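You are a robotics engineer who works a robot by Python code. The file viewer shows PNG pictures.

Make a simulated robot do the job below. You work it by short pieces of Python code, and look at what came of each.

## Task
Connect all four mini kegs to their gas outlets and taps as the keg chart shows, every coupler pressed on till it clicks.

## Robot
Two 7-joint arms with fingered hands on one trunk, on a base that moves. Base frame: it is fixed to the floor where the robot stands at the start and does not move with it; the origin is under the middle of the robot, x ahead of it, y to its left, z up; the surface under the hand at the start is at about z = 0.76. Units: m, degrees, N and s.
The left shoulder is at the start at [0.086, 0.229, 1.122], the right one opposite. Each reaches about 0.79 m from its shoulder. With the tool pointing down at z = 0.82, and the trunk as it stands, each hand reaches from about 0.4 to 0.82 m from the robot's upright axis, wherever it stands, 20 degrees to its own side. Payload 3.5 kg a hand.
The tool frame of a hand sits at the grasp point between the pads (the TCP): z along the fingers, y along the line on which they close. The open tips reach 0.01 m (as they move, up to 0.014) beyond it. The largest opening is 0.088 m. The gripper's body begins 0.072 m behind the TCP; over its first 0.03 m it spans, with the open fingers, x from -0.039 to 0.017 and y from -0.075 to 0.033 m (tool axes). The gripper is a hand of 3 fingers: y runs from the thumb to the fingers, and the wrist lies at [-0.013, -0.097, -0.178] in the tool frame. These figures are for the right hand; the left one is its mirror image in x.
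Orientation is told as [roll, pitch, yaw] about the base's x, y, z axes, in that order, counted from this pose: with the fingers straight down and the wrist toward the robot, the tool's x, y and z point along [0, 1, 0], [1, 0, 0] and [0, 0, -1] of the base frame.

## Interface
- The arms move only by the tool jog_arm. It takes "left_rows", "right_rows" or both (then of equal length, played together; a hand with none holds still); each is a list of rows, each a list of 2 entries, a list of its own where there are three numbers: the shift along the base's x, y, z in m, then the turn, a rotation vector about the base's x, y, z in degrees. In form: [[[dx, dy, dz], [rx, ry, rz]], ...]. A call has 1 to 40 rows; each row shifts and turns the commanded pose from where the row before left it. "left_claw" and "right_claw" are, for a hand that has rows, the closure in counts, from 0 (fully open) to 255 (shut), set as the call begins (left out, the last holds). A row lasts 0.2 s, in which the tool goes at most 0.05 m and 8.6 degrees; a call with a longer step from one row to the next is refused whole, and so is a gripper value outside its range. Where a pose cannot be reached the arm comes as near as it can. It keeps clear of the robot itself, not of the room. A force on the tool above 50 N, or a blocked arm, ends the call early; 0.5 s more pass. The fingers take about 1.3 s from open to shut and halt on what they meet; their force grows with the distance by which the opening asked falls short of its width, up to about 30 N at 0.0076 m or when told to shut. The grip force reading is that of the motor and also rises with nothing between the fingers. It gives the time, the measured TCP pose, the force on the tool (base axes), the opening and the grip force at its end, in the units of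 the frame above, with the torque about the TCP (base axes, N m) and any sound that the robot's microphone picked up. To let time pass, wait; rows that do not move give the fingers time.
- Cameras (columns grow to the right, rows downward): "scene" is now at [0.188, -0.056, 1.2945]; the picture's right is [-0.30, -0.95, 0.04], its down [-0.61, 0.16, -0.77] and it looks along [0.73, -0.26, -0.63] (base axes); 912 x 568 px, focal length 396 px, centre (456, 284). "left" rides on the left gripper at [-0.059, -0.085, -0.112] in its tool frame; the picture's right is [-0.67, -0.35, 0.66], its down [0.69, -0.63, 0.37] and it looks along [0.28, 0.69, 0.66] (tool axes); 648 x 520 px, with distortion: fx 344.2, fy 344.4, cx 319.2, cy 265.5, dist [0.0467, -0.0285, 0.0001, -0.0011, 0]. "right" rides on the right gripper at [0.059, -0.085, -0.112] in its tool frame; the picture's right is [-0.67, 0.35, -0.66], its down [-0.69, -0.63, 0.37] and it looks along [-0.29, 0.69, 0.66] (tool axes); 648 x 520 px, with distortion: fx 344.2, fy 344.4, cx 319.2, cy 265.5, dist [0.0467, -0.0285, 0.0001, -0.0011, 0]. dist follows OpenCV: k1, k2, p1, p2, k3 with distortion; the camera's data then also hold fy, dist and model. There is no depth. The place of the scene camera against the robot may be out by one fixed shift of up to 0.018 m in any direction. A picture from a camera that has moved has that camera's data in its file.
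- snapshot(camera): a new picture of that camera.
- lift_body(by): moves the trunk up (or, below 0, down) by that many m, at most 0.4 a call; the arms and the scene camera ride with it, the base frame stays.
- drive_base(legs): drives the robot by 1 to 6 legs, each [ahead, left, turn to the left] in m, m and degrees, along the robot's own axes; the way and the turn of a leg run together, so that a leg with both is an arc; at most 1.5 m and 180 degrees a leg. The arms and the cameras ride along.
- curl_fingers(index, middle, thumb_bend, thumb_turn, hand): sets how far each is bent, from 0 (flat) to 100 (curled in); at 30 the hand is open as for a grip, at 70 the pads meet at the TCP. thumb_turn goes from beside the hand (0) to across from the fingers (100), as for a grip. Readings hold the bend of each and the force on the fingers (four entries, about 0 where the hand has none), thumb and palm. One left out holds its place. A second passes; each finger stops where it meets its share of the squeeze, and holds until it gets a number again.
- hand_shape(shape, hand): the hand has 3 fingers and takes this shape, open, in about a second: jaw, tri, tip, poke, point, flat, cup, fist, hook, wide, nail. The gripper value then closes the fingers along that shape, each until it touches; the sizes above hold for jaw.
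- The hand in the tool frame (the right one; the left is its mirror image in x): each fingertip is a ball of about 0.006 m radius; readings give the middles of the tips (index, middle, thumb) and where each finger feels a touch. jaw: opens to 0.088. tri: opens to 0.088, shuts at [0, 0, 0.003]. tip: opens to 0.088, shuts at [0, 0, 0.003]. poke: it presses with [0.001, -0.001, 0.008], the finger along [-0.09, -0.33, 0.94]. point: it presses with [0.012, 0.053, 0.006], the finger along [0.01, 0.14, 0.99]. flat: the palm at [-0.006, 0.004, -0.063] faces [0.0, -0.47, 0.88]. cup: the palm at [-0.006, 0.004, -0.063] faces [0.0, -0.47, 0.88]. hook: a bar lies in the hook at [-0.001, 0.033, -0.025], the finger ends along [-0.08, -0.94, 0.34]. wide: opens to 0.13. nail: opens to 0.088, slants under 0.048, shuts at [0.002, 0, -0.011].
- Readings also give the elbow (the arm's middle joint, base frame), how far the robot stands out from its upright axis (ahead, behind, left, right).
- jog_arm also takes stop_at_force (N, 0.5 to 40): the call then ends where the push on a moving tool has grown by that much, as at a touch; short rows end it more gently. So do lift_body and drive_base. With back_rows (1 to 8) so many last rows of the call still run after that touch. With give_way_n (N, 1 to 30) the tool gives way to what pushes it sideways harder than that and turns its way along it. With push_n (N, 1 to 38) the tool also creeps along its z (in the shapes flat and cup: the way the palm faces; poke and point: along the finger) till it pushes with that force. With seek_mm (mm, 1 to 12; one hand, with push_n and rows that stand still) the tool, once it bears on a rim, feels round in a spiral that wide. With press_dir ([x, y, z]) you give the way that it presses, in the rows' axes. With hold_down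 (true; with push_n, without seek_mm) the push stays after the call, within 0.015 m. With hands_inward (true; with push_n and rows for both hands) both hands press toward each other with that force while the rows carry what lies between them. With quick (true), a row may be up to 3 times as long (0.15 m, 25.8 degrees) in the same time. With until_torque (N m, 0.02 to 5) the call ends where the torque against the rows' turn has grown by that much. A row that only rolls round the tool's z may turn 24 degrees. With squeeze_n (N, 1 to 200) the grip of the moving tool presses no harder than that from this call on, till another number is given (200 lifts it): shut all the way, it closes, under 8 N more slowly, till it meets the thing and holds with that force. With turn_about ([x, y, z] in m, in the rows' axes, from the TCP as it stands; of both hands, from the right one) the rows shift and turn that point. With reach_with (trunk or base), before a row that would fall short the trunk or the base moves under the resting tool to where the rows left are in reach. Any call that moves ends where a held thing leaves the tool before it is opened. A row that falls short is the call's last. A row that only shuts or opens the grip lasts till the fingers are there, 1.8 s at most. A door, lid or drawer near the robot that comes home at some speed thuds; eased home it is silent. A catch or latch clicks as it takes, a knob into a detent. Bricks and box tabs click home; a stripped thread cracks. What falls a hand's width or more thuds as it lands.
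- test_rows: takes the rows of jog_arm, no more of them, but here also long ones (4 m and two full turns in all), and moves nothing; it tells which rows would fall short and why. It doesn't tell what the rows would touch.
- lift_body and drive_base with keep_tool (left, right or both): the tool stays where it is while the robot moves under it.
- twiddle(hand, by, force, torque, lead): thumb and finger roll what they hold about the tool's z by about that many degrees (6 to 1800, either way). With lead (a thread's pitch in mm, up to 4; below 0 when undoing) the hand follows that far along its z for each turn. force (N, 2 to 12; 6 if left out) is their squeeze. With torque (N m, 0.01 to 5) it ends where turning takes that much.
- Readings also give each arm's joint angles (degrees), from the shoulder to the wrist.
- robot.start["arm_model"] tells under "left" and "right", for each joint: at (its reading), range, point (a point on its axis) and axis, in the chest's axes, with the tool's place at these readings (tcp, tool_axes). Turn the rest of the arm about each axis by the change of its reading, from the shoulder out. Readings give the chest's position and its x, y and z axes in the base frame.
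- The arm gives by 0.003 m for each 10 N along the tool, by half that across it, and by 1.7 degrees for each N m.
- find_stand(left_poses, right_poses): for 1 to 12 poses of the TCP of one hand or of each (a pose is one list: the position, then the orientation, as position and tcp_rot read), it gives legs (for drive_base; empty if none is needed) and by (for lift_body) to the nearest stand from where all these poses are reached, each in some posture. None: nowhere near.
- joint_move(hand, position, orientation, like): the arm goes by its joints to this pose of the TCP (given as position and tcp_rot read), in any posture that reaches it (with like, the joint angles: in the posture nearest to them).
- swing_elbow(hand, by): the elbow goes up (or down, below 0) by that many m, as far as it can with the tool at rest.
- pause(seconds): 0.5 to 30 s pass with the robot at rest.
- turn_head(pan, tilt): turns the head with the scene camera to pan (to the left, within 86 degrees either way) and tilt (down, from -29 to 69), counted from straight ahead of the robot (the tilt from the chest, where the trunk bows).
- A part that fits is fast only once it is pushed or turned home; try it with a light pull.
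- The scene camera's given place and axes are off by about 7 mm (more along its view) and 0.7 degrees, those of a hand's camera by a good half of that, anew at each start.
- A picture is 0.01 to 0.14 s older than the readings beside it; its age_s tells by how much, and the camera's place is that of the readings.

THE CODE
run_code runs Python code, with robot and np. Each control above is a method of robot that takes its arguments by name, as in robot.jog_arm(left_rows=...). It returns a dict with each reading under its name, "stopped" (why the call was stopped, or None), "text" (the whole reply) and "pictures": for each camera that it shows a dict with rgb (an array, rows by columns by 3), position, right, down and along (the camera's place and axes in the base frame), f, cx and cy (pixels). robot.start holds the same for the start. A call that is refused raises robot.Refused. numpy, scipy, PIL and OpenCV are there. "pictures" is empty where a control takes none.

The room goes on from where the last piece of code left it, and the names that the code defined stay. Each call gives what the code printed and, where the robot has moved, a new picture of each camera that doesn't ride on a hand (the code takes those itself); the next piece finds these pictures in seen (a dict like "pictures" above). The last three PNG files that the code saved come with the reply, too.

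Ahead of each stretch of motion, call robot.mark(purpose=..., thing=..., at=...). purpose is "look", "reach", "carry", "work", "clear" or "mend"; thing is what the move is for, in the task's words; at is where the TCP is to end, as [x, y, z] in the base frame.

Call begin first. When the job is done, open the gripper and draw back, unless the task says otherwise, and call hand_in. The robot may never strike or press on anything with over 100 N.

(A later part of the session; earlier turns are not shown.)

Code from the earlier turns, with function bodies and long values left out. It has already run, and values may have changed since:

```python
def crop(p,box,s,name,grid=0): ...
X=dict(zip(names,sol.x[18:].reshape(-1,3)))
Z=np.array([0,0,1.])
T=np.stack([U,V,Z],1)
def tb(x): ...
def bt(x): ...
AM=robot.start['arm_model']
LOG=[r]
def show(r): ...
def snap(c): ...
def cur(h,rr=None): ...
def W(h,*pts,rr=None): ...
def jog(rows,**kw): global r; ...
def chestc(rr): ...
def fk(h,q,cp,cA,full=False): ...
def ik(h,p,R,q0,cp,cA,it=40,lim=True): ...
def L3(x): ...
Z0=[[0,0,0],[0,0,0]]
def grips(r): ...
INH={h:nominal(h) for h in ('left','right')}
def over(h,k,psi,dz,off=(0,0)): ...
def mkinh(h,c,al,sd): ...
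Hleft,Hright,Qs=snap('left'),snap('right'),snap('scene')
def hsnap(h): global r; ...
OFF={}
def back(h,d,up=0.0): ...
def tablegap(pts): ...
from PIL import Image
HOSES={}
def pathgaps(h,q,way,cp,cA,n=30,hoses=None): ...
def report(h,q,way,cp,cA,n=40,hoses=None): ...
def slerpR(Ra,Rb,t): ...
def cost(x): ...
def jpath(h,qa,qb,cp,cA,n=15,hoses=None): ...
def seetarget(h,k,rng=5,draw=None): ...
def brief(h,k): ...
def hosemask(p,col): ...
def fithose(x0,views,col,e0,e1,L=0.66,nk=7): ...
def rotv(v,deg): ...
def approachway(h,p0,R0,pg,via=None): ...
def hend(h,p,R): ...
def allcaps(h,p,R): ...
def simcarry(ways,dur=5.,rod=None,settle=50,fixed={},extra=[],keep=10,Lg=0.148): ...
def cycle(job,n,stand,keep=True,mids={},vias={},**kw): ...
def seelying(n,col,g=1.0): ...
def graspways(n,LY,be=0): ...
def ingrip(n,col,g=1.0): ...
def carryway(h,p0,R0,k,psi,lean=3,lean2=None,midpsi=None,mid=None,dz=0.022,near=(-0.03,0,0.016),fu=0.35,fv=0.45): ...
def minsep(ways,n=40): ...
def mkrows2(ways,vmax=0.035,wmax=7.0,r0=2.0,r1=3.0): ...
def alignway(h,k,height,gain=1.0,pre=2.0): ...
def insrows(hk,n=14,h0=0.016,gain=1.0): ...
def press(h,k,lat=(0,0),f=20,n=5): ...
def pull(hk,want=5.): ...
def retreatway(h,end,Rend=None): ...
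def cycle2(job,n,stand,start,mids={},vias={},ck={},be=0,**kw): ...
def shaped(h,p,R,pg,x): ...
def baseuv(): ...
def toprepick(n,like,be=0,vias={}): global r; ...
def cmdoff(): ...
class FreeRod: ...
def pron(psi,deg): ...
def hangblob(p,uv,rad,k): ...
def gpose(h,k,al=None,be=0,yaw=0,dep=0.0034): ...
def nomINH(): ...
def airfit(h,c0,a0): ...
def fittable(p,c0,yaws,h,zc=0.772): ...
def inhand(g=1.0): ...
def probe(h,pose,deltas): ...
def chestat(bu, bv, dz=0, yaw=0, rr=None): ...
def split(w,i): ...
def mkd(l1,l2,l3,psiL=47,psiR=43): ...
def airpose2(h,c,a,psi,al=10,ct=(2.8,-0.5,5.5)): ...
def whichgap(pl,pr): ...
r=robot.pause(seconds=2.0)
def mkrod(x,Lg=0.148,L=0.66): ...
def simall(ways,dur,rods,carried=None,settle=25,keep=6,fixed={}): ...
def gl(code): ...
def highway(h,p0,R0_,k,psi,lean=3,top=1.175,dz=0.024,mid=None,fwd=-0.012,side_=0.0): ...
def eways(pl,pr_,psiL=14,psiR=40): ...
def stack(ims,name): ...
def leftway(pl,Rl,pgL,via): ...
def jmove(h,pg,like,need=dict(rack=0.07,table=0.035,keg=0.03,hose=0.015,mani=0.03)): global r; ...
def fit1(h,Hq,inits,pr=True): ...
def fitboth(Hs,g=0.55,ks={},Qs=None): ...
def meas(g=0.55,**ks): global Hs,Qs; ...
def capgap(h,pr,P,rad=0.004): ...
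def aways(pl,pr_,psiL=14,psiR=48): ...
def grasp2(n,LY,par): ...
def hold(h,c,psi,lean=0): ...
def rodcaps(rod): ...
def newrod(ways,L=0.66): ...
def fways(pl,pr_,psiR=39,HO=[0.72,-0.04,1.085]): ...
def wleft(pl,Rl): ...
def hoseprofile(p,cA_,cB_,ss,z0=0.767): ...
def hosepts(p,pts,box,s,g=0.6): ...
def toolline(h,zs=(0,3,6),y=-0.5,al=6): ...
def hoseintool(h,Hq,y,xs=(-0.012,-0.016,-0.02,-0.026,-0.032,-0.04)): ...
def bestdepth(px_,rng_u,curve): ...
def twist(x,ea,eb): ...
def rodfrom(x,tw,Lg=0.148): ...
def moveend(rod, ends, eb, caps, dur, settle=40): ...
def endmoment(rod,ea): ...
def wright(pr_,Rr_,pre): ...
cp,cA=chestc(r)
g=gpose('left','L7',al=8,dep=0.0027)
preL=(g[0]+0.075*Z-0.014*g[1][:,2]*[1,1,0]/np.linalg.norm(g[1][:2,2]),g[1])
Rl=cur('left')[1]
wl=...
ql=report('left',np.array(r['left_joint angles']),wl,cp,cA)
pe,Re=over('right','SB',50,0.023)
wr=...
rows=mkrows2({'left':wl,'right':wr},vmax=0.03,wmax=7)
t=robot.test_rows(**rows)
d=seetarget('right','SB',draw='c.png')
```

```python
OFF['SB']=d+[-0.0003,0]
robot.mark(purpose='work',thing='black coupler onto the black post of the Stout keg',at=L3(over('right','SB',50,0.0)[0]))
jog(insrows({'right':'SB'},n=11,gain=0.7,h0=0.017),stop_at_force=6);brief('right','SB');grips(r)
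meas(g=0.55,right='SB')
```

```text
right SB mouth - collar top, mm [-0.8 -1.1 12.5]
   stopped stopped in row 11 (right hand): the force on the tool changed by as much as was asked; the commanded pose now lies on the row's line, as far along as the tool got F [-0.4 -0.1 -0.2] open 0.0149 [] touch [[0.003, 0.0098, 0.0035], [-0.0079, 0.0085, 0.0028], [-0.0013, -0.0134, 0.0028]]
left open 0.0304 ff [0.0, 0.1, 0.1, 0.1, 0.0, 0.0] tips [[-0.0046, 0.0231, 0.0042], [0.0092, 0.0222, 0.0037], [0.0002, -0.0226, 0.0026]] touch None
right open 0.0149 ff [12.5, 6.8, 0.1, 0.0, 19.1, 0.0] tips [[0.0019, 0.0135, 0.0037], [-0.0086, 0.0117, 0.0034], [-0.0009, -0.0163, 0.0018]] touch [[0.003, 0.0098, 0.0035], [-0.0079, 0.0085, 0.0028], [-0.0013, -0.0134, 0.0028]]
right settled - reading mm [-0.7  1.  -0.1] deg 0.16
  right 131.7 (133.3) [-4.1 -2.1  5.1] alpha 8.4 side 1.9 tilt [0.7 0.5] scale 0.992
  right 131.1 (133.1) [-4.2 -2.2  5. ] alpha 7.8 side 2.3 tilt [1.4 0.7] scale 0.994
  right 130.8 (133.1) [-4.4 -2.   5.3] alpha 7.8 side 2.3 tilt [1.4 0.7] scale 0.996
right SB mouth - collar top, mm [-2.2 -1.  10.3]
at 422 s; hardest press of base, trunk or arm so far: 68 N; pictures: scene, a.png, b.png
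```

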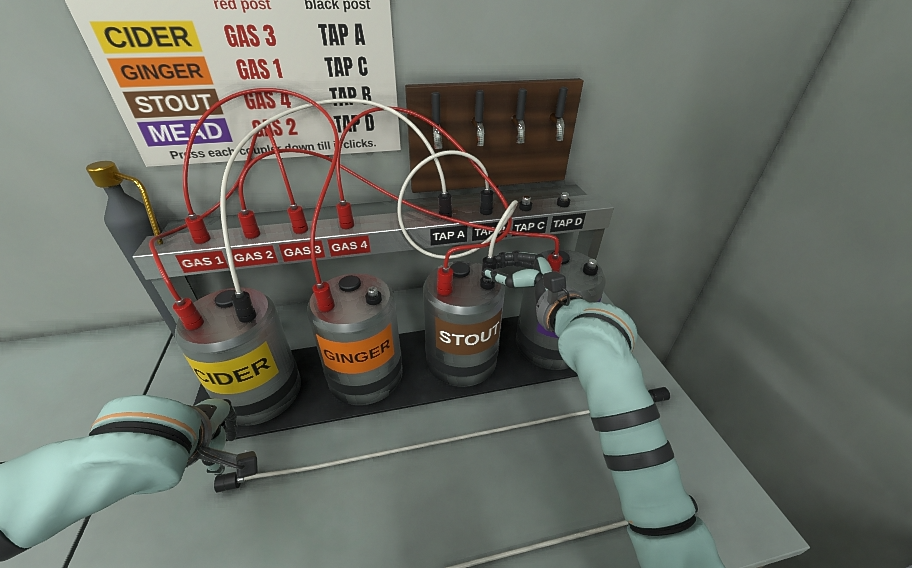

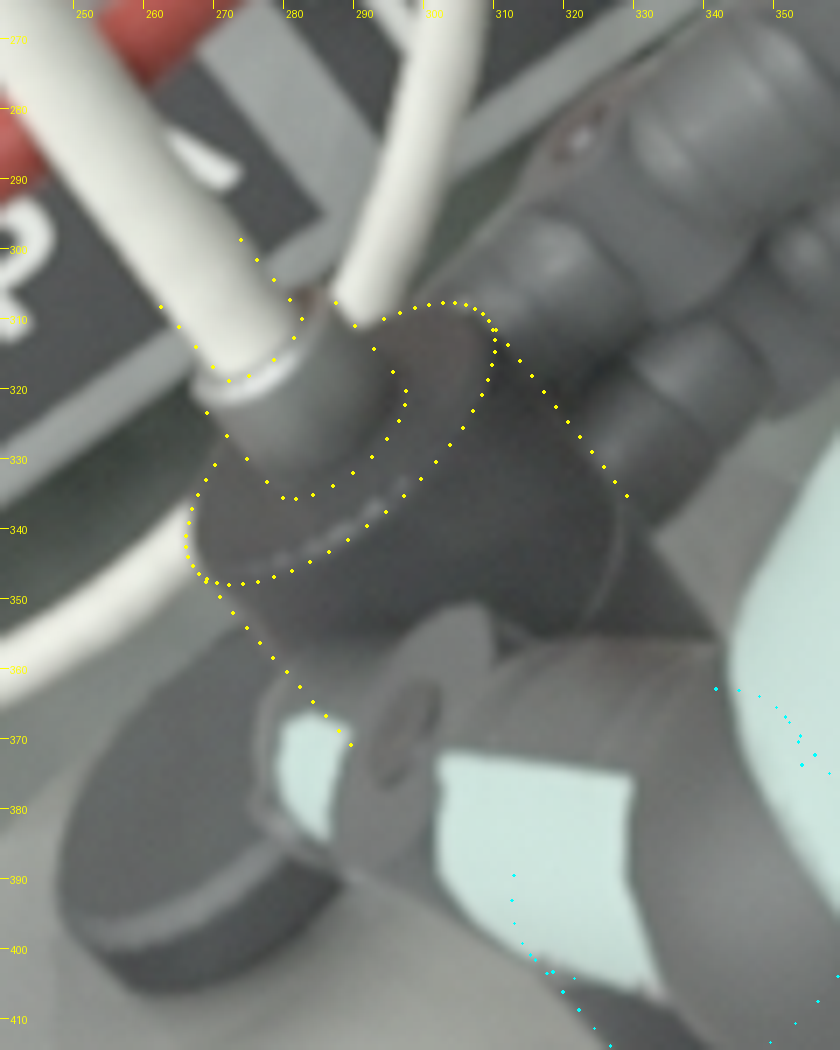

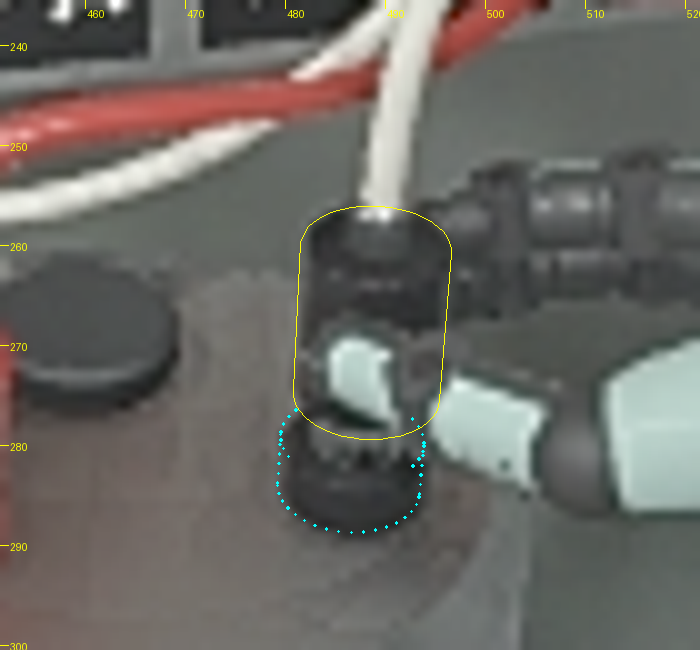

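```python
d2=seetarget('right','SB',draw='c.png'); o=cmdoff(); print(r['text'][:300])
print(tb(LOG[-1]['right_position']),tb(LOG[-2]['right_position']),LOG[-1]['right_tcp_rot'],LOG[-2]['right_tcp_rot'])
Image.fromarray((255*(Hright['rgb']/255.)**0.7).astype(np.uint8)).crop((200,260,420,470)).resize((1100,1050),Image.LANCZOS).save('a.png')
Hl_=hsnap('left');Image.fromarray(Hl_['rgb']).save('b.png')
```

```text
SB seen off by du,dv mm [-0.6 -0.1] px (np.float64(0.5), np.float64(0.75)) pts 19 score 20
left aim - actual mm [0.7 0.5 0.6]
right aim - actual mm [ 1.2  0.9 -0.2]
t: 421.9
left_position: [0.7094, 0.0504, 0.847]
left_tcp_rot: [8.2, 0.1, -17.7]
left_ft_force: [-0.5, -0.6, -0.1]
left_moment: [0.0, -0.01, 0.02]
left_opening: 0.0304
left_finger_force: 0.1
left_shape: jaw
left_bend: [55.0, 55.0, 57.0, 100.0]
left_finger forces: [0.0, 0.1, 0.1, 0.1, 0.0, 0.0]
left_f
[ 0.7994888  -0.14058401  0.9959    ] [ 0.80050834 -0.14246299  1.0045    ] [80.6, -1.6, -58.2] [82.6, 1.4, -58.1]
left settled - reading mm [0.5 0.  0.7] deg 0.13
at 422 s; hardest press of base, trunk or arm so far: 68 N; pictures: scene, c.png, a.png, b.png
```

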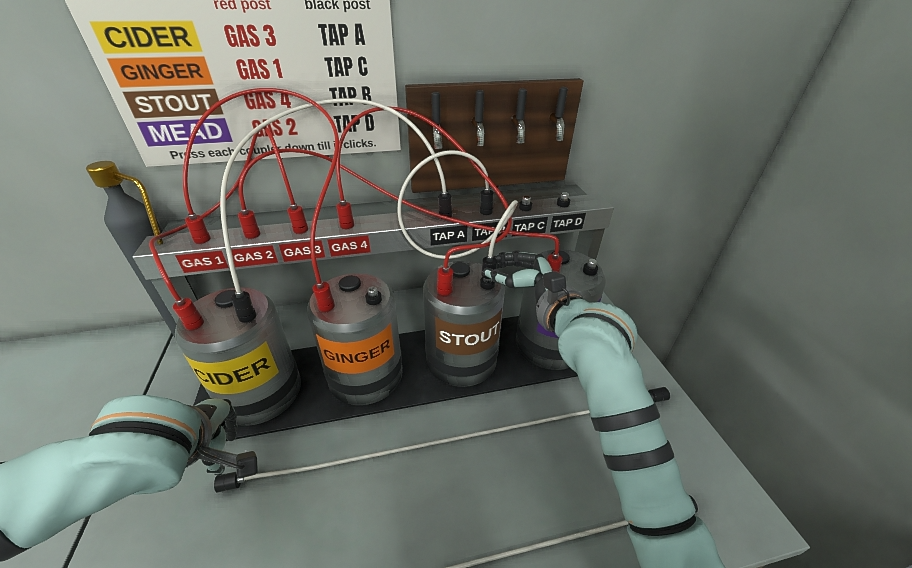

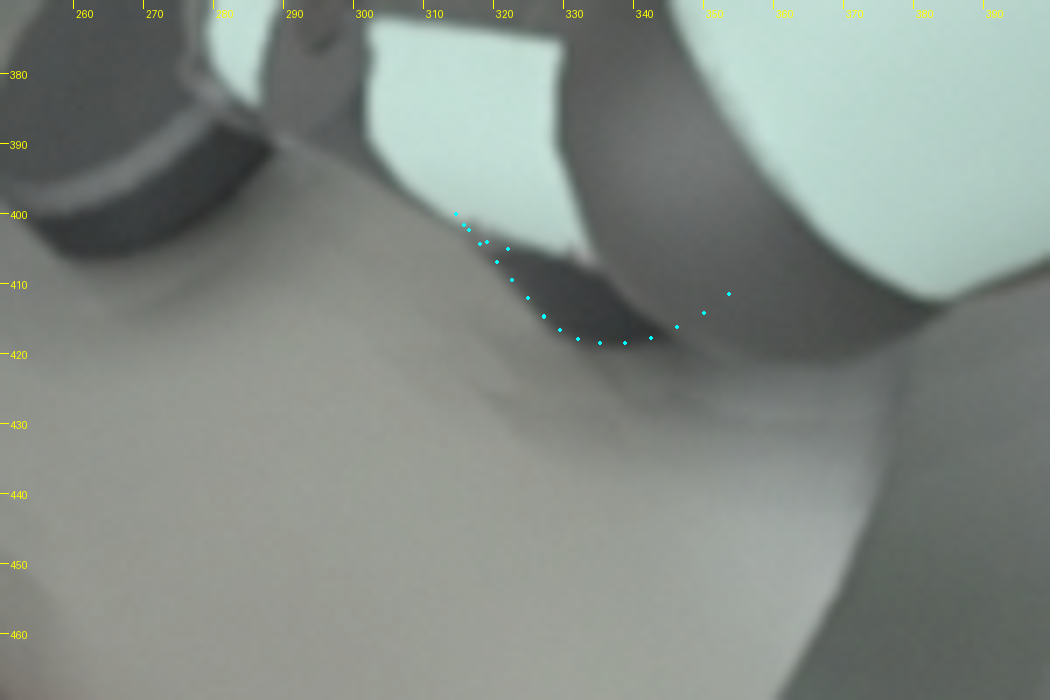

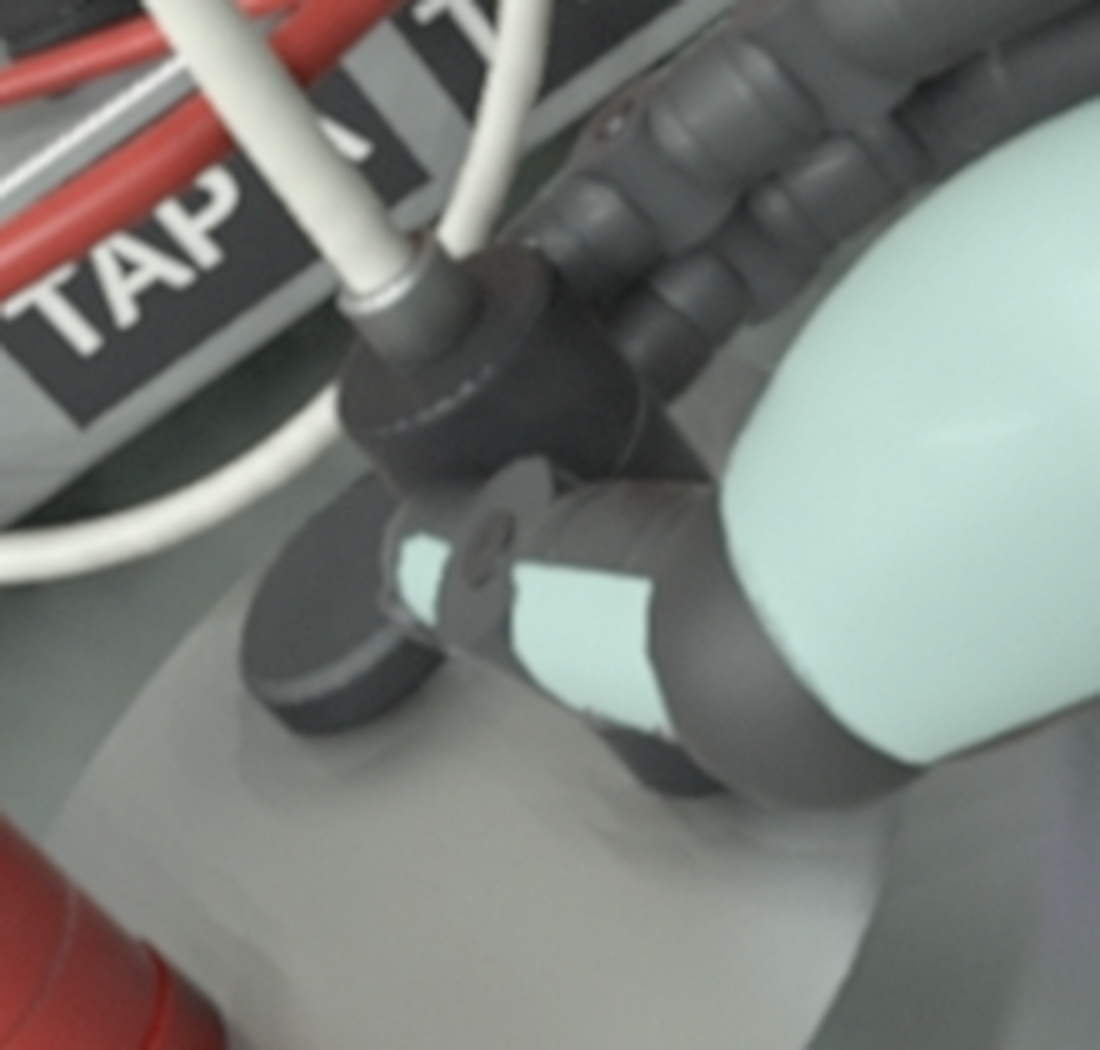

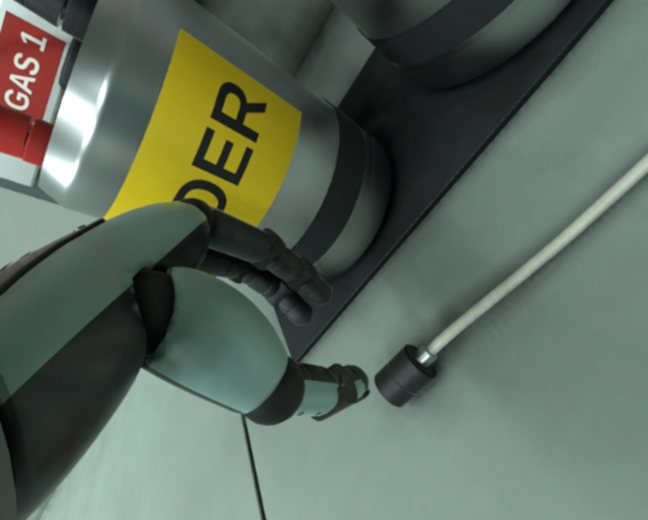

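```python
dl=T@np.array([0.0014,0.0008,0])
jog({'right_rows':[[L3(dl),[0,0,0]],[[0,0,-0.0006],[0,0,0]]]+[[[0,0,-0.0013],[0,0,0]]]*8},stop_at_force=7);brief('right','SB');grips(r)
meas(g=0.55,right='SB')
```

```text
right SB mouth - collar top, mm [-0.  -0.7  4.1]
   stopped stopped in row 10 (right hand): the force on the tool changed by as much as was asked; the commanded pose now lies on the row's line, as far along as the tool got F [-3.6 -0.3  0.2] open 0.0149 [] touch [[0.003, 0.0085, 0.0029], [-0.0078, 0.0083, 0.0032], [-0.0013, -0.0139, 0.0034]]
left open 0.0304 ff [0.1, 0.1, 0.0, 0.0, 0.1, 0.0] tips [[-0.0046, 0.0231, 0.0042], [0.0092, 0.0222, 0.0037], [0.0002, -0.0226, 0.0026]] touch None
right open 0.0149 ff [12.1, 5.7, 0.0, 0.0, 19.9, 0.0] tips [[0.0031, 0.0124, 0.0027], [-0.0086, 0.0117, 0.0034], [0.0002, -0.0163, 0.0019]] touch [[0.003, 0.0085, 0.0029], [-0.0078, 0.0083, 0.0032], [-0.0013, -0.0139, 0.0034]]
right settled - reading mm [0.4 1.1 0.7] deg 0.14
  right 125.2 (127.9) [-2.2 -2.4  4.2] alpha 5.6 side 3.8 tilt [4.  1.5] scale 0.968
  right 122.4 (123.4) [-2.8 -2.6  4.5] alpha 8.0 side 2.0 tilt [1.1 0.8] scale 0.990
  right 122.2 (123.4) [-2.9 -2.7  4.4] alpha 7.9 side 2.3 tilt [1.5 0.7] scale 0.990
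right SB mouth - collar top, mm [-1.   0.1  6.8]
at 425 s; hardest press of base, trunk or arm so far: 68 N; pictures: scene, a.png, b.png
```

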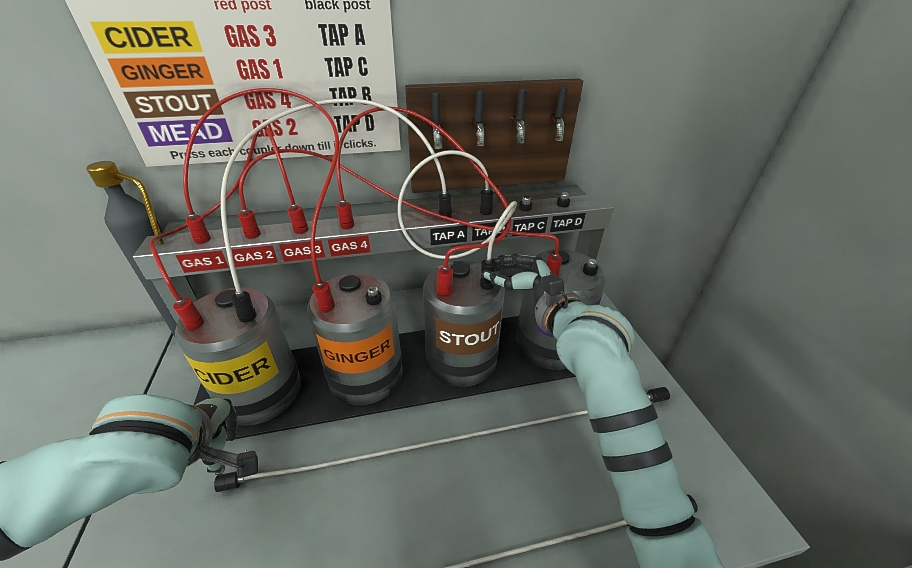

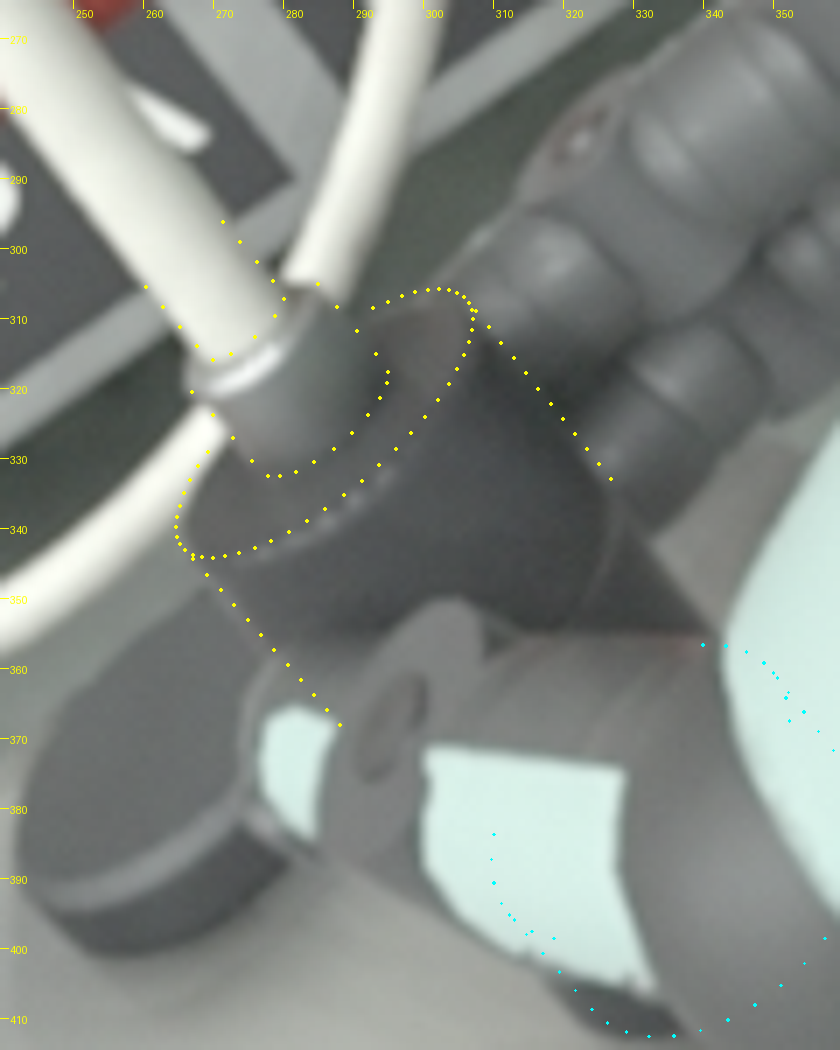

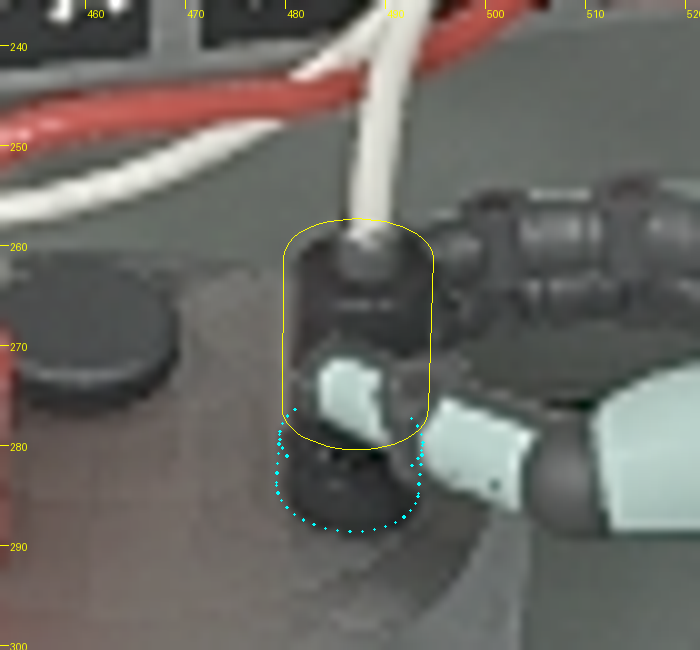

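```python
ok=press('right','SB',lat=(-0.0007,0),f=20,n=8);print(ok);grips(r)
```

```text
right SB mouth - collar top, mm [-4.4 -1.7 -2.8]
   stopped None F [-1.1 -4.1 16.1] open 0.0151 ['heard: snap'] touch [[0.0034, 0.0095, 0.0035], [-0.0094, 0.0094, 0.0028], [0.0037, -0.0126, 0.0024]]
True
left open 0.0304 ff [0.0, 0.0, 0.0, 0.0, 0.0, 0.0] tips [[-0.0046, 0.0231, 0.0042], [0.0092, 0.0222, 0.0037], [0.0002, -0.0226, 0.0026]] touch None
right open 0.0151 ff [13.9, 6.5, 0.0, 0.1, 19.0, 0.1] tips [[0.0026, 0.0132, 0.0031], [-0.0086, 0.0117, 0.0034], [0.0023, -0.0158, 0.0021]] touch [[0.0034, 0.0095, 0.0035], [-0.0094, 0.0094, 0.0028], [0.0037, -0.0126, 0.0024]]
at 427 s; hardest press of base, trunk or arm so far: 68 N; pictures: scene
```

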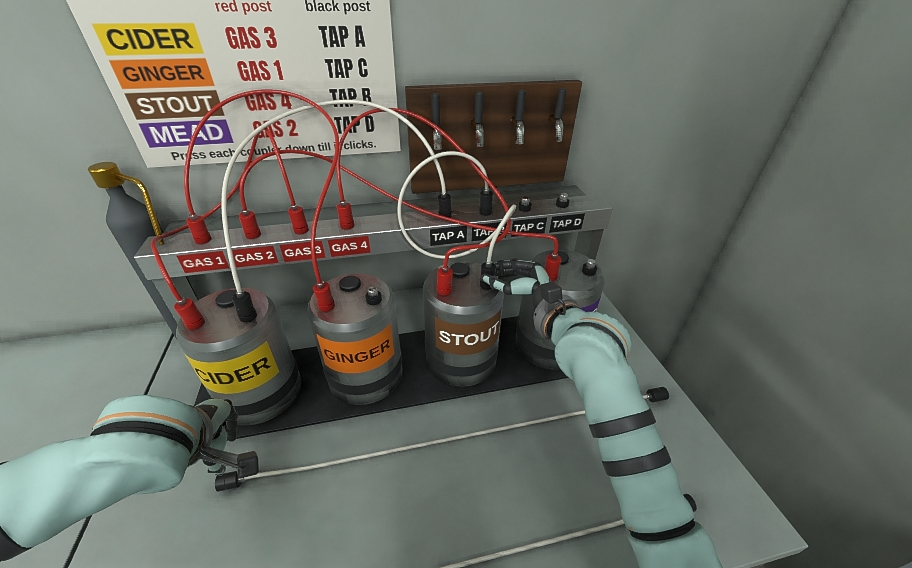

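```python
pull({'right':'SB'},want=5.5);grips(r)
meas(g=0.55,right='SB')
```

```text
right SB mouth - collar top, mm [-2.8 -1.3  0.7]
   stopped None F [-4.6  0.3 -3.2] open 0.0147 [] touch [[0.0022, 0.0084, 0.0032], [-0.009, 0.0086, 0.0025], [-0.0009, -0.0132, 0.0032]]
   mean force [-4.29, 0.86, -1.89]
left open 0.0304 ff [0.0, 0.1, 0.0, 0.0, 0.1, 0.0] tips [[-0.0046, 0.0231, 0.0042], [0.0092, 0.0222, 0.0037], [0.0002, -0.0226, 0.0026]] touch None
right open 0.0147 ff [11.6, 6.0, 0.0, 0.0, 20.6, 0.0] tips [[0.0016, 0.0115, 0.0022], [-0.0101, 0.012, 0.0031], [0.0005, -0.0154, 0.0023]] touch [[0.0022, 0.0084, 0.0032], [-0.009, 0.0086, 0.0025], [-0.0009, -0.0132, 0.0032]]
right settled - reading mm [0.5 1.2 0.9] deg 0.18
  right 119.1 (120.5) [-3.7 -2.4  5.6] alpha 7.4 side 2.3 tilt [2.3 1.5] scale 0.998
  right 119.0 (120.5) [-3.8 -2.4  5.6] alpha 7.3 side 2.4 tilt [2.4 1.5] scale 0.998
  right 107.4 (108.2) [-2.  -2.4  1.8] alpha 6.5 side -2.3 tilt [-0.6  5.1] scale 1.000
right SB mouth - collar top, mm [-0.9  0.7 -0.3]
at 428 s; hardest press of base, trunk or arm so far: 68 N; pictures: scene, a.png, b.png
```

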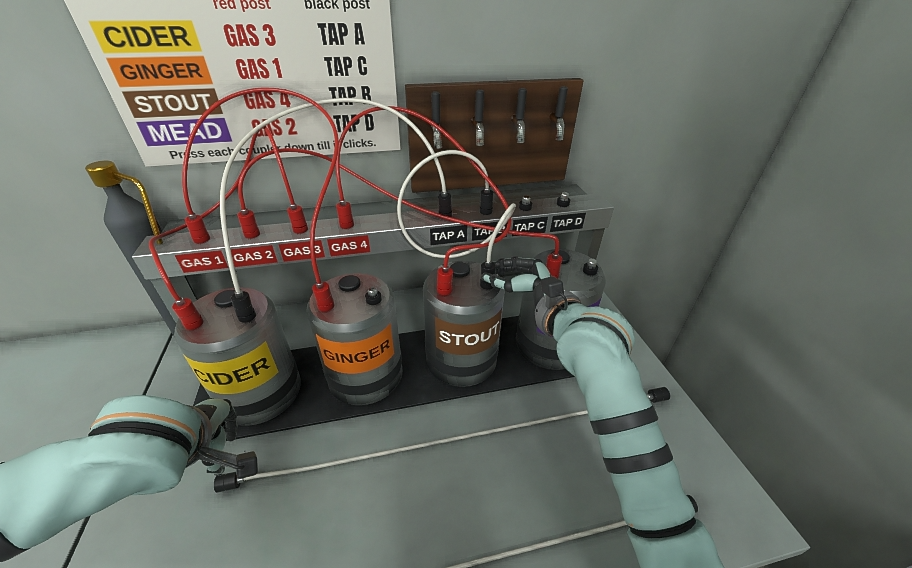

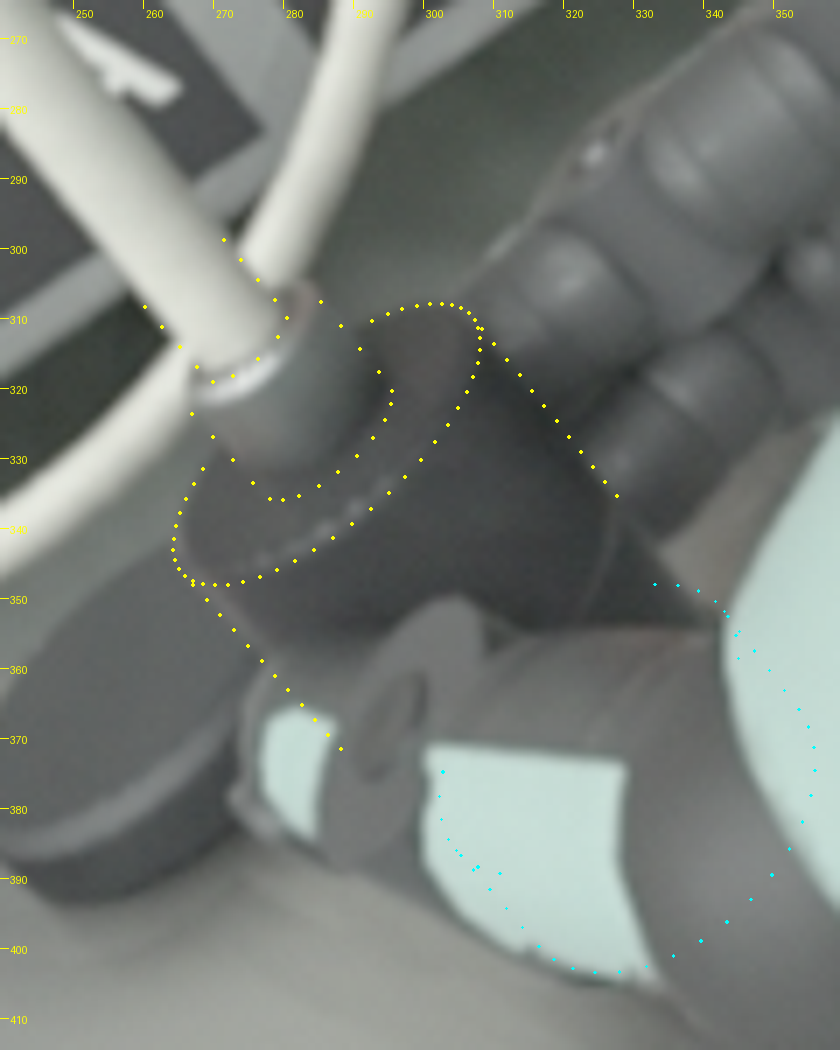

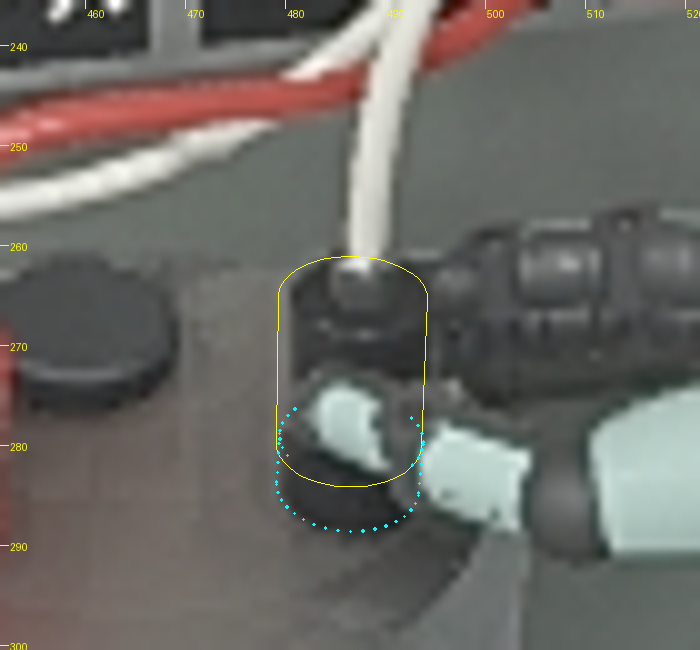

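```python
jog({'right_rows':[[L3(T@np.array([-0.0003,0,0.0016])),[0,0,0]]]*2+[Z0]*2});brief('right','SB');print(r['right_mean force']);grips(r)
meas(g=0.55,right='SB')
```

```text
right SB mouth - collar top, mm [-2.  -0.1  1.6]
   stopped None F [-3.  -0.8 -4.7] open 0.0146 [] touch [[0.0022, 0.0093, 0.0029], [-0.0101, 0.0088, 0.003], [-0.0012, -0.0126, 0.003]]
[-3.27, 0.37, -4.24]
left open 0.0304 ff [0.1, 0.0, 0.1, 0.1, 0.0, 0.0] tips [[-0.0046, 0.0231, 0.0042], [0.0092, 0.0222, 0.0037], [0.0002, -0.0226, 0.0026]] touch None
right open 0.0146 ff [11.6, 6.2, 0.0, 0.0, 19.3, 0.1] tips [[0.0016, 0.0115, 0.0022], [-0.0101, 0.012, 0.0031], [-0.0006, -0.0176, 0.0026]] touch [[0.0022, 0.0093, 0.0029], [-0.0101, 0.0088, 0.003], [-0.0012, -0.0126, 0.003]]
right settled - reading mm [ 1.5 -0.5 -0.2] deg 0.06
  right 107.3 (110.4) [-1.3 -1.9  2.7] alpha 9.8 side -6.4 tilt [-5.7  5.1] scale 0.992
  right 106.1 (107.9) [-1.9 -1.6  4.3] alpha 11.1 side -4.9 tilt [-5.5  3.3] scale 0.994
  right 106.0 (108.1) [-1.8 -1.6  4.2] alpha 11.3 side -5.1 tilt [-5.8  3.2] scale 0.992
right SB mouth - collar top, mm [ 0.3 -3.6  4.3]
at 429 s; hardest press of base, trunk or arm so far: 68 N; pictures: scene, a.png, b.png
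```

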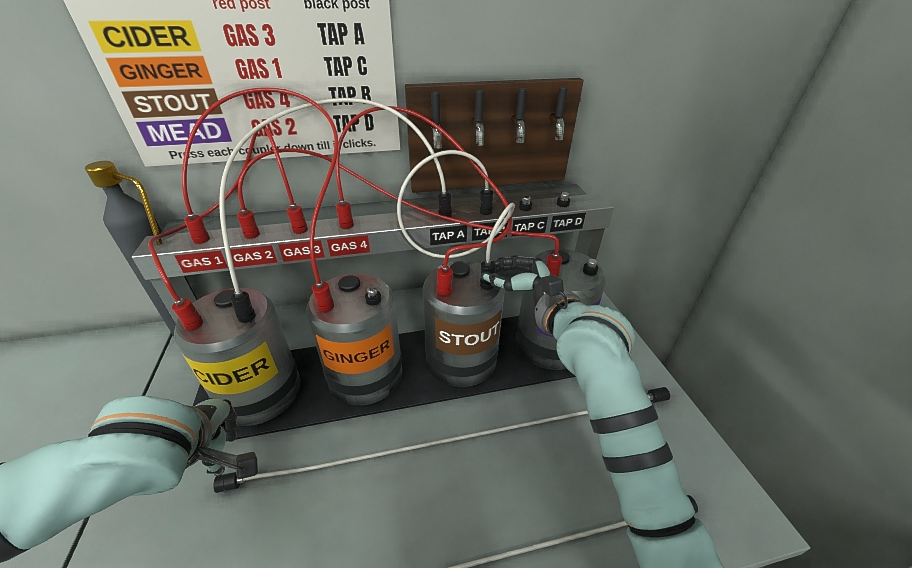

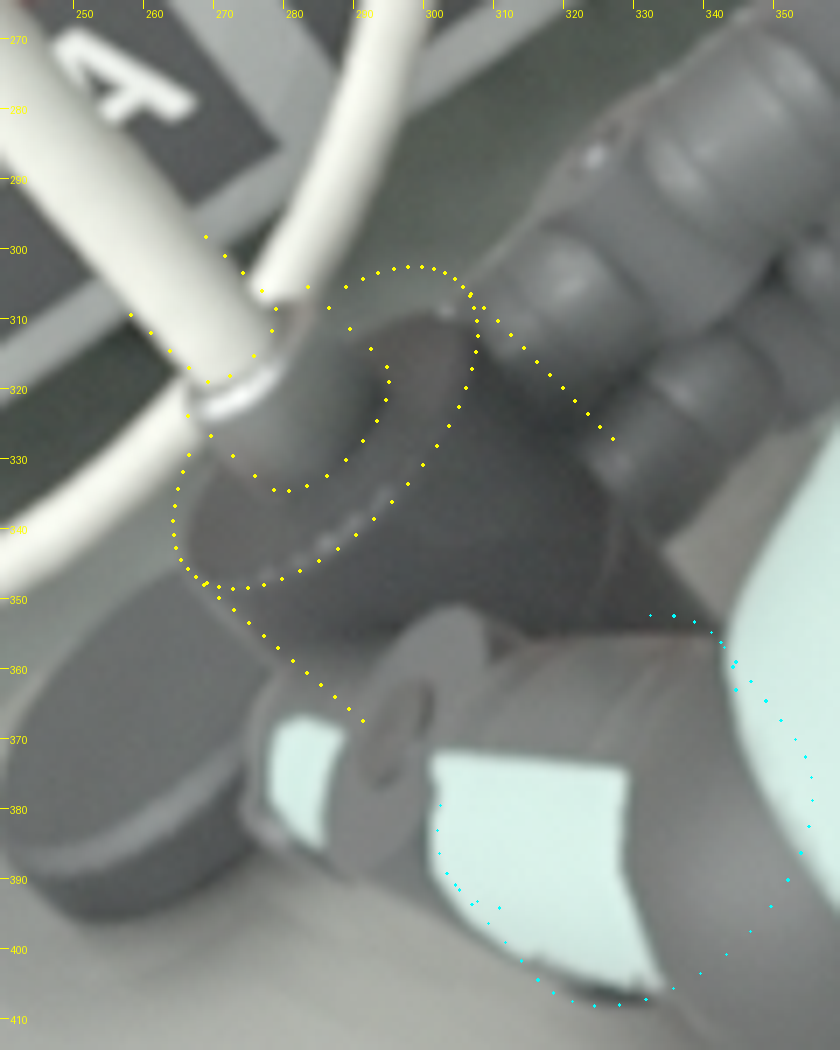

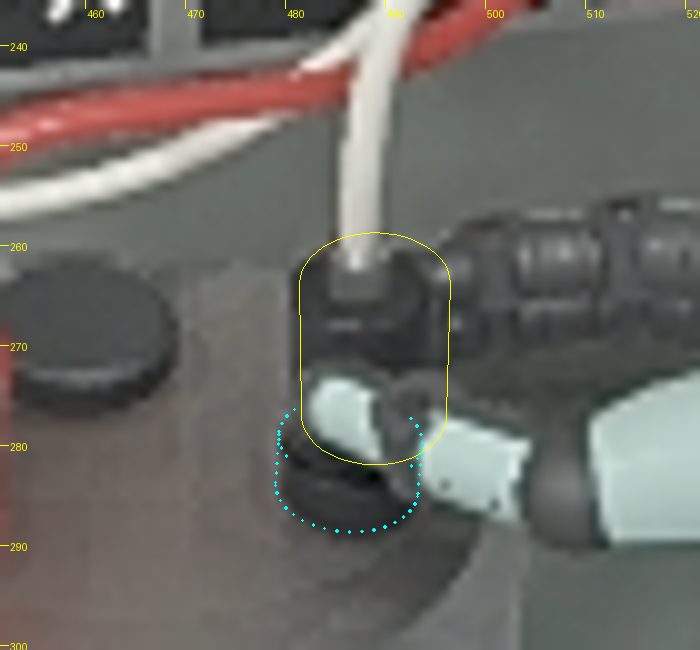

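```python
cp,cA=chestc(r)
gR=gpose('right','R7',al=8,dep=0.0035)
preR=(gR[0]+0.075*Z-0.014*gR[1][:,2]*[1,1,0]/np.linalg.norm(gR[1][:2,2]),gR[1])
p,R=cur('right');q0=np.array(r['right_joint angles'])
hs={k:v for k,v in HOSES.items() if k!='f'}
for e in ([0.72,-0.22,1.03],[0.70,-0.26,1.04],[0.69,-0.28,1.05],[0.68,-0.30,1.03]):
    wr=W('right',(0.25,*back('right',0.022,0.01)),(1,bt(e),slerpR(R,gR[1],0.1)))
    q=report('right',q0,wr,cp,cA,hoses=hs)
    for like in ([22,20,31,91,43,-88,-2],[25,15,35,91,43,-100,-2]):
        q1,er,pts=ik('right',*preR,np.array(like,float),cp,cA);g_,o=jpath('right',q,q1,cp,cA,n=25,hoses=hs)
        print('    ',np.round(q1),round(er,4),{k:round(float(v),3) for k,v in g_.items()})
wr=W('right',(0.12,*back('right',0.022,0.01)),(0.45,bt([0.69,-0.28,1.03]),slerpR(R,gR[1],0.2)),(0.75,bt([0.655,-0.38,0.94]),slerpR(R,gR[1],0.7)),(1,*preR))
q=report('right',q0,wr,cp,cA,hoses=hs)
```

```text
right end q [ 20.  31.  14. 119.  57. -63.  90.] err 0.000 limit margin [ 86.  36. 133.  25. 107. 101.  82.] {'table': '0.027@0.00', 'handtable': '0.191@0.00', 'rack': '0.068@1.00', 'keg': '0.010@0.00', 'mani': '0.086@0.00', 'hose': '0.017@0.46'}
     [  27.   20.   34.  100.   51. -108.    9.] 0.0 {'table': 0.04, 'handtable': 0.076, 'rack': 0.068, 'keg': 0.006, 'mani': 0.158, 'hose': 0.049}
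     [  30.   16.   38.  100.   48. -110.    4.] 0.0002 {'table': 0.033, 'handtable': 0.077, 'rack': 0.068, 'keg': 0.009, 'mani': 0.156, 'hose': 0.049}
right end q [ 15.  37.  19. 120.  65. -62.  88.] err 0.000 limit margin [ 81.  36. 128.  24.  99. 102.  84.] {'table': '0.027@0.00', 'handtable': '0.191@0.00', 'rack': '0.037@1.00', 'keg': '0.010@0.00', 'mani': '0.086@0.00', 'hose': '0.016@0.44'}
     [  27.   20.   34.  100.   51. -108.    9.] 0.0 {'table': 0.04, 'handtable': 0.076, 'rack': 0.037, 'keg': 0.031, 'mani': 0.173, 'hose': 0.08}
     [  30.   16.   38.  100.   48. -110.    4.] 0.0002 {'table': 0.033, 'handtable': 0.077, 'rack': 0.037, 'keg': 0.036, 'mani': 0.172, 'hose': 0.081}
right end q [ 13.  40.  22. 120.  70. -62.  87.] err 0.000 limit margin [ 79.  36. 125.  24.  94. 102.  83.] {'table': '0.027@0.00', 'handtable': '0.191@0.00', 'rack': '0.022@1.00', 'keg': '0.010@0.00', 'mani': '0.086@0.00', 'hose': '0.015@0.44'}
     [  27.   20.   34.  100.   51. -108.    9.] 0.0 {'table': 0.04, 'handtable': 0.076, 'rack': 0.022, 'keg': 0.047, 'mani': 0.179, 'hose': 0.099}
     [  30.   16.   38.  100.   48. -110.    4.] 0.0002 {'table': 0.033, 'handtable': 0.077, 'rack': 0.022, 'keg': 0.052, 'mani': 0.179, 'hose': 0.101}
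right end q [  8.  41.  23. 118.  74. -56.  80.] err 0.000 limit margin [ 74.  36. 124.  26.  90. 107.  85.] {'table': '0.027@0.00', 'handtable': '0.191@0.00', 'rack': '0.015@1.00', 'keg': '0.010@0.00', 'mani': '0.086@0.00', 'hose': '0.016@0.41'}
     [  27.   20.   34.  100.   51. -108.    9.] 0.0 {'table': 0.04, 'handtable': 0.076, 'rack': 0.015, 'keg': 0.055, 'mani': 0.186, 'hose': 0.114}
     [  30.   16.   38.  100.   48. -110.    4.] 0.0002 {'table': 0.033, 'handtable': 0.077, 'rack': 0.015, 'keg': 0.059, 'mani': 0.185, 'hose': 0.114}
right end q [ 16.  59.  -0.  99.  66. -78.  34.] err 0.000 limit margin [ 73.  36. 125.  26.  77.  86.  85.] {'table': '0.027@0.00', 'handtable': '0.076@1.00', 'rack': '-0.047@0.77', 'keg': '0.010@0.00', 'mani': '0.086@0.00', 'hose': '0.016@0.18'}
at 429 s; hardest press of base, trunk or arm so far: 68 N; pictures: none, as the robot has not moved
```

```python
res=[]
for eu in (0.71,0.69,0.67):
  for ev in (-0.17,-0.20,-0.23):
    for ez in (1.03,1.06):
      for dpsi in (0,-15,-28):
        Re_=rotv(Z,dpsi)@slerpR(R,gR[1],0.08)
        wr=W('right',(0.25,*back('right',0.022,0.01)),(1,bt([eu,ev,ez]),Re_))
        g1,Q,E,P,Rs=pathgaps('right',q0,wr,cp,cA,10,hs)
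        q1,er,pts=ik('right',*preR,np.array([27,20,34,100,51,-108,9.]),cp,cA);g_,o=jpath('right',Q[-1],q1,cp,cA,n=15,hoses=hs)
        lo,hi=np.array(AM['right']['range']).T
        res.append((min(min(g1['rack'].min(),g_['rack'])-0.04,g_['keg'],g_['table']+0.02,g1['table'].min()+0.03),eu,ev,ez,dpsi,round(g1['rack'].min(),3),round(g1['table'].min(),3),{k:round(float(v),3) for k,v in g_.items()},np.round(Q[-1]),round(E.max(),3)))
res.sort(key=lambda x:-x[0])
for x in res[:8]: print(x)
```

```text
(np.float64(0.0391522201374344), 0.67, -0.23, 1.06, -15, np.float64(0.135), np.float64(0.027), {'table': 0.04, 'handtable': 0.076, 'rack': 0.113, 'keg': 0.039, 'mani': 0.187, 'hose': 0.094}, array([ 18.,  16.,  18., 137.,  41., -83., 104.]), np.float64(0.0))
(np.float64(0.03883468534978942), 0.67, -0.23, 1.03, -15, np.float64(0.142), np.float64(0.027), {'table': 0.04, 'handtable': 0.076, 'rack': 0.113, 'keg': 0.039, 'mani': 0.189, 'hose': 0.096}, array([ 14.,  14.,  17., 135.,  37., -74.,  99.]), np.float64(0.0))
(np.float64(0.03701306458419907), 0.67, -0.23, 1.03, -28, np.float64(0.153), np.float64(0.027), {'table': 0.035, 'handtable': 0.076, 'rack': 0.113, 'keg': 0.037, 'mani': 0.188, 'hose': 0.095}, array([ 17.,   0.,  14., 138.,  15., -77., 100.]), np.float64(0.0))
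(np.float64(0.0344214752233146), 0.67, -0.23, 1.06, -28, np.float64(0.153), np.float64(0.027), {'table': 0.03, 'handtable': 0.076, 'rack': 0.113, 'keg': 0.034, 'mani': 0.185, 'hose': 0.09}, array([ 22.,   1.,  15., 140.,  19., -87., 102.]), np.float64(0.0))
(np.float64(0.034410133336271485), 0.67, -0.2, 1.03, -15, np.float64(0.153), np.float64(0.027), {'table': 0.038, 'handtable': 0.076, 'rack': 0.113, 'keg': 0.034, 'mani': 0.186, 'hose': 0.089}, array([ 15.,   9.,  13., 137.,  31., -76.,  99.]), np.float64(0.0))
(np.float64(0.033114584683759864), 0.67, -0.2, 1.06, 0, np.float64(0.077), np.float64(0.027), {'table': 0.04, 'handtable': 0.076, 'rack': 0.077, 'keg': 0.033, 'mani': 0.181, 'hose': 0.083}, array([ 16.,  28.,  16., 133.,  57., -73.,  99.]), np.float64(0.0))
(np.float64(0.0320476622398364), 0.67, -0.2, 1.06, -15, np.float64(0.153), np.float64(0.027), {'table': 0.036, 'handtable': 0.076, 'rack': 0.113, 'keg': 0.032, 'mani': 0.184, 'hose': 0.084}, array([ 20.,  11.,  14., 139.,  35., -85., 104.]), np.float64(0.0))
(np.float64(0.031099549412886826), 0.67, -0.2, 1.03, 0, np.float64(0.084), np.float64(0.027), {'table': 0.04, 'handtable': 0.076, 'rack': 0.084, 'keg': 0.031, 'mani': 0.182, 'hose': 0.085}, array([ 12.,  26.,  15., 131.,  54., -66.,  94.]), np.float64(0.0))
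at 429 s; hardest press of base, trunk or arm so far: 68 N; pictures: none, as the robot has not moved
```

```python
p,R=cur('right');Re_=rotv(Z,-12)@slerpR(R,gR[1],0.08)
pe=bt([0.675,-0.222,1.04])
robot.mark(purpose='clear',thing='black coupler on the Stout keg',at=L3(pe))
p1=p-0.003*Z
wr=[(0,p1,R),(0.22,back('right',0.022,0.008)[0],R),(1,pe,Re_)]
report('right',q0,wr,cp,cA,hoses=hs)
rows=mkrows2({'right':wr},vmax=0.028,wmax=6)
rows['right_rows']=[[[0,0,-0.001],[0,0,0]]]*3+rows['right_rows']
jog(rows,right_claw=155);show(r)
Hr_=hsnap('right');Qs=snap('scene');Image.fromarray(Hr_['rgb']).resize((1296,1040),Image.LANCZOS).save('a.png')
crop(Qs,(140,60,640,340),3.5,'b.png',20)
HrA=Hr_;QsA=Qs
```

```text
right end q [ 16.  17.  17. 135.  41. -76. 100.] err 0.000 limit margin [ 82.  36. 130.   9. 123.  88.  72.] {'table': '0.027@0.00', 'handtable': '0.188@0.00', 'rack': '0.129@1.00', 'keg': '0.007@0.00', 'mani': '0.086@0.00', 'hose': '0.021@0.33'}
t 431.7 stopped None
left uvz [0.6598 0.2629 0.847 ] rot [8.2, 0.1, -17.7] F [-0.3  0.1 -0.3] open 0.0304 grip 0.0 elbow [0.405 0.516 1.032] q [51.8, 53.8, -55.0, 115.4, 58.6, -98.8, 96.1]
right uvz [ 0.6737 -0.2214  1.0454] rot [73.7, -3.9, -67.1] F [-0.4  0.3  0.7] open 0.0344 grip 0.0 elbow [ 0.268 -0.254  0.871] q [15.6, 18.3, 16.3, 134.5, 41.0, -75.1, 100.9]
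   right joints allow a turn about the tool's z of: [50.0, -320.0]
   trunk travel left (down, up): [-0.229, 0.226]
   robot x, y, heading: [0.1597, 0.0372, -17.5]
   stands out: [0.571, 0.257, 0.487, 0.411]
   chest position: [0.1854, 0.0084, 1.1541]
   hardest press of base, trunk or arm so far: 68 N
   stops so far: 3
right settled - reading mm [ 1.   1.8 -0.4] deg 0.12
at 432 s; hardest press of base, trunk or arm so far: 68 N; pictures: scene, a.png, b.png
```

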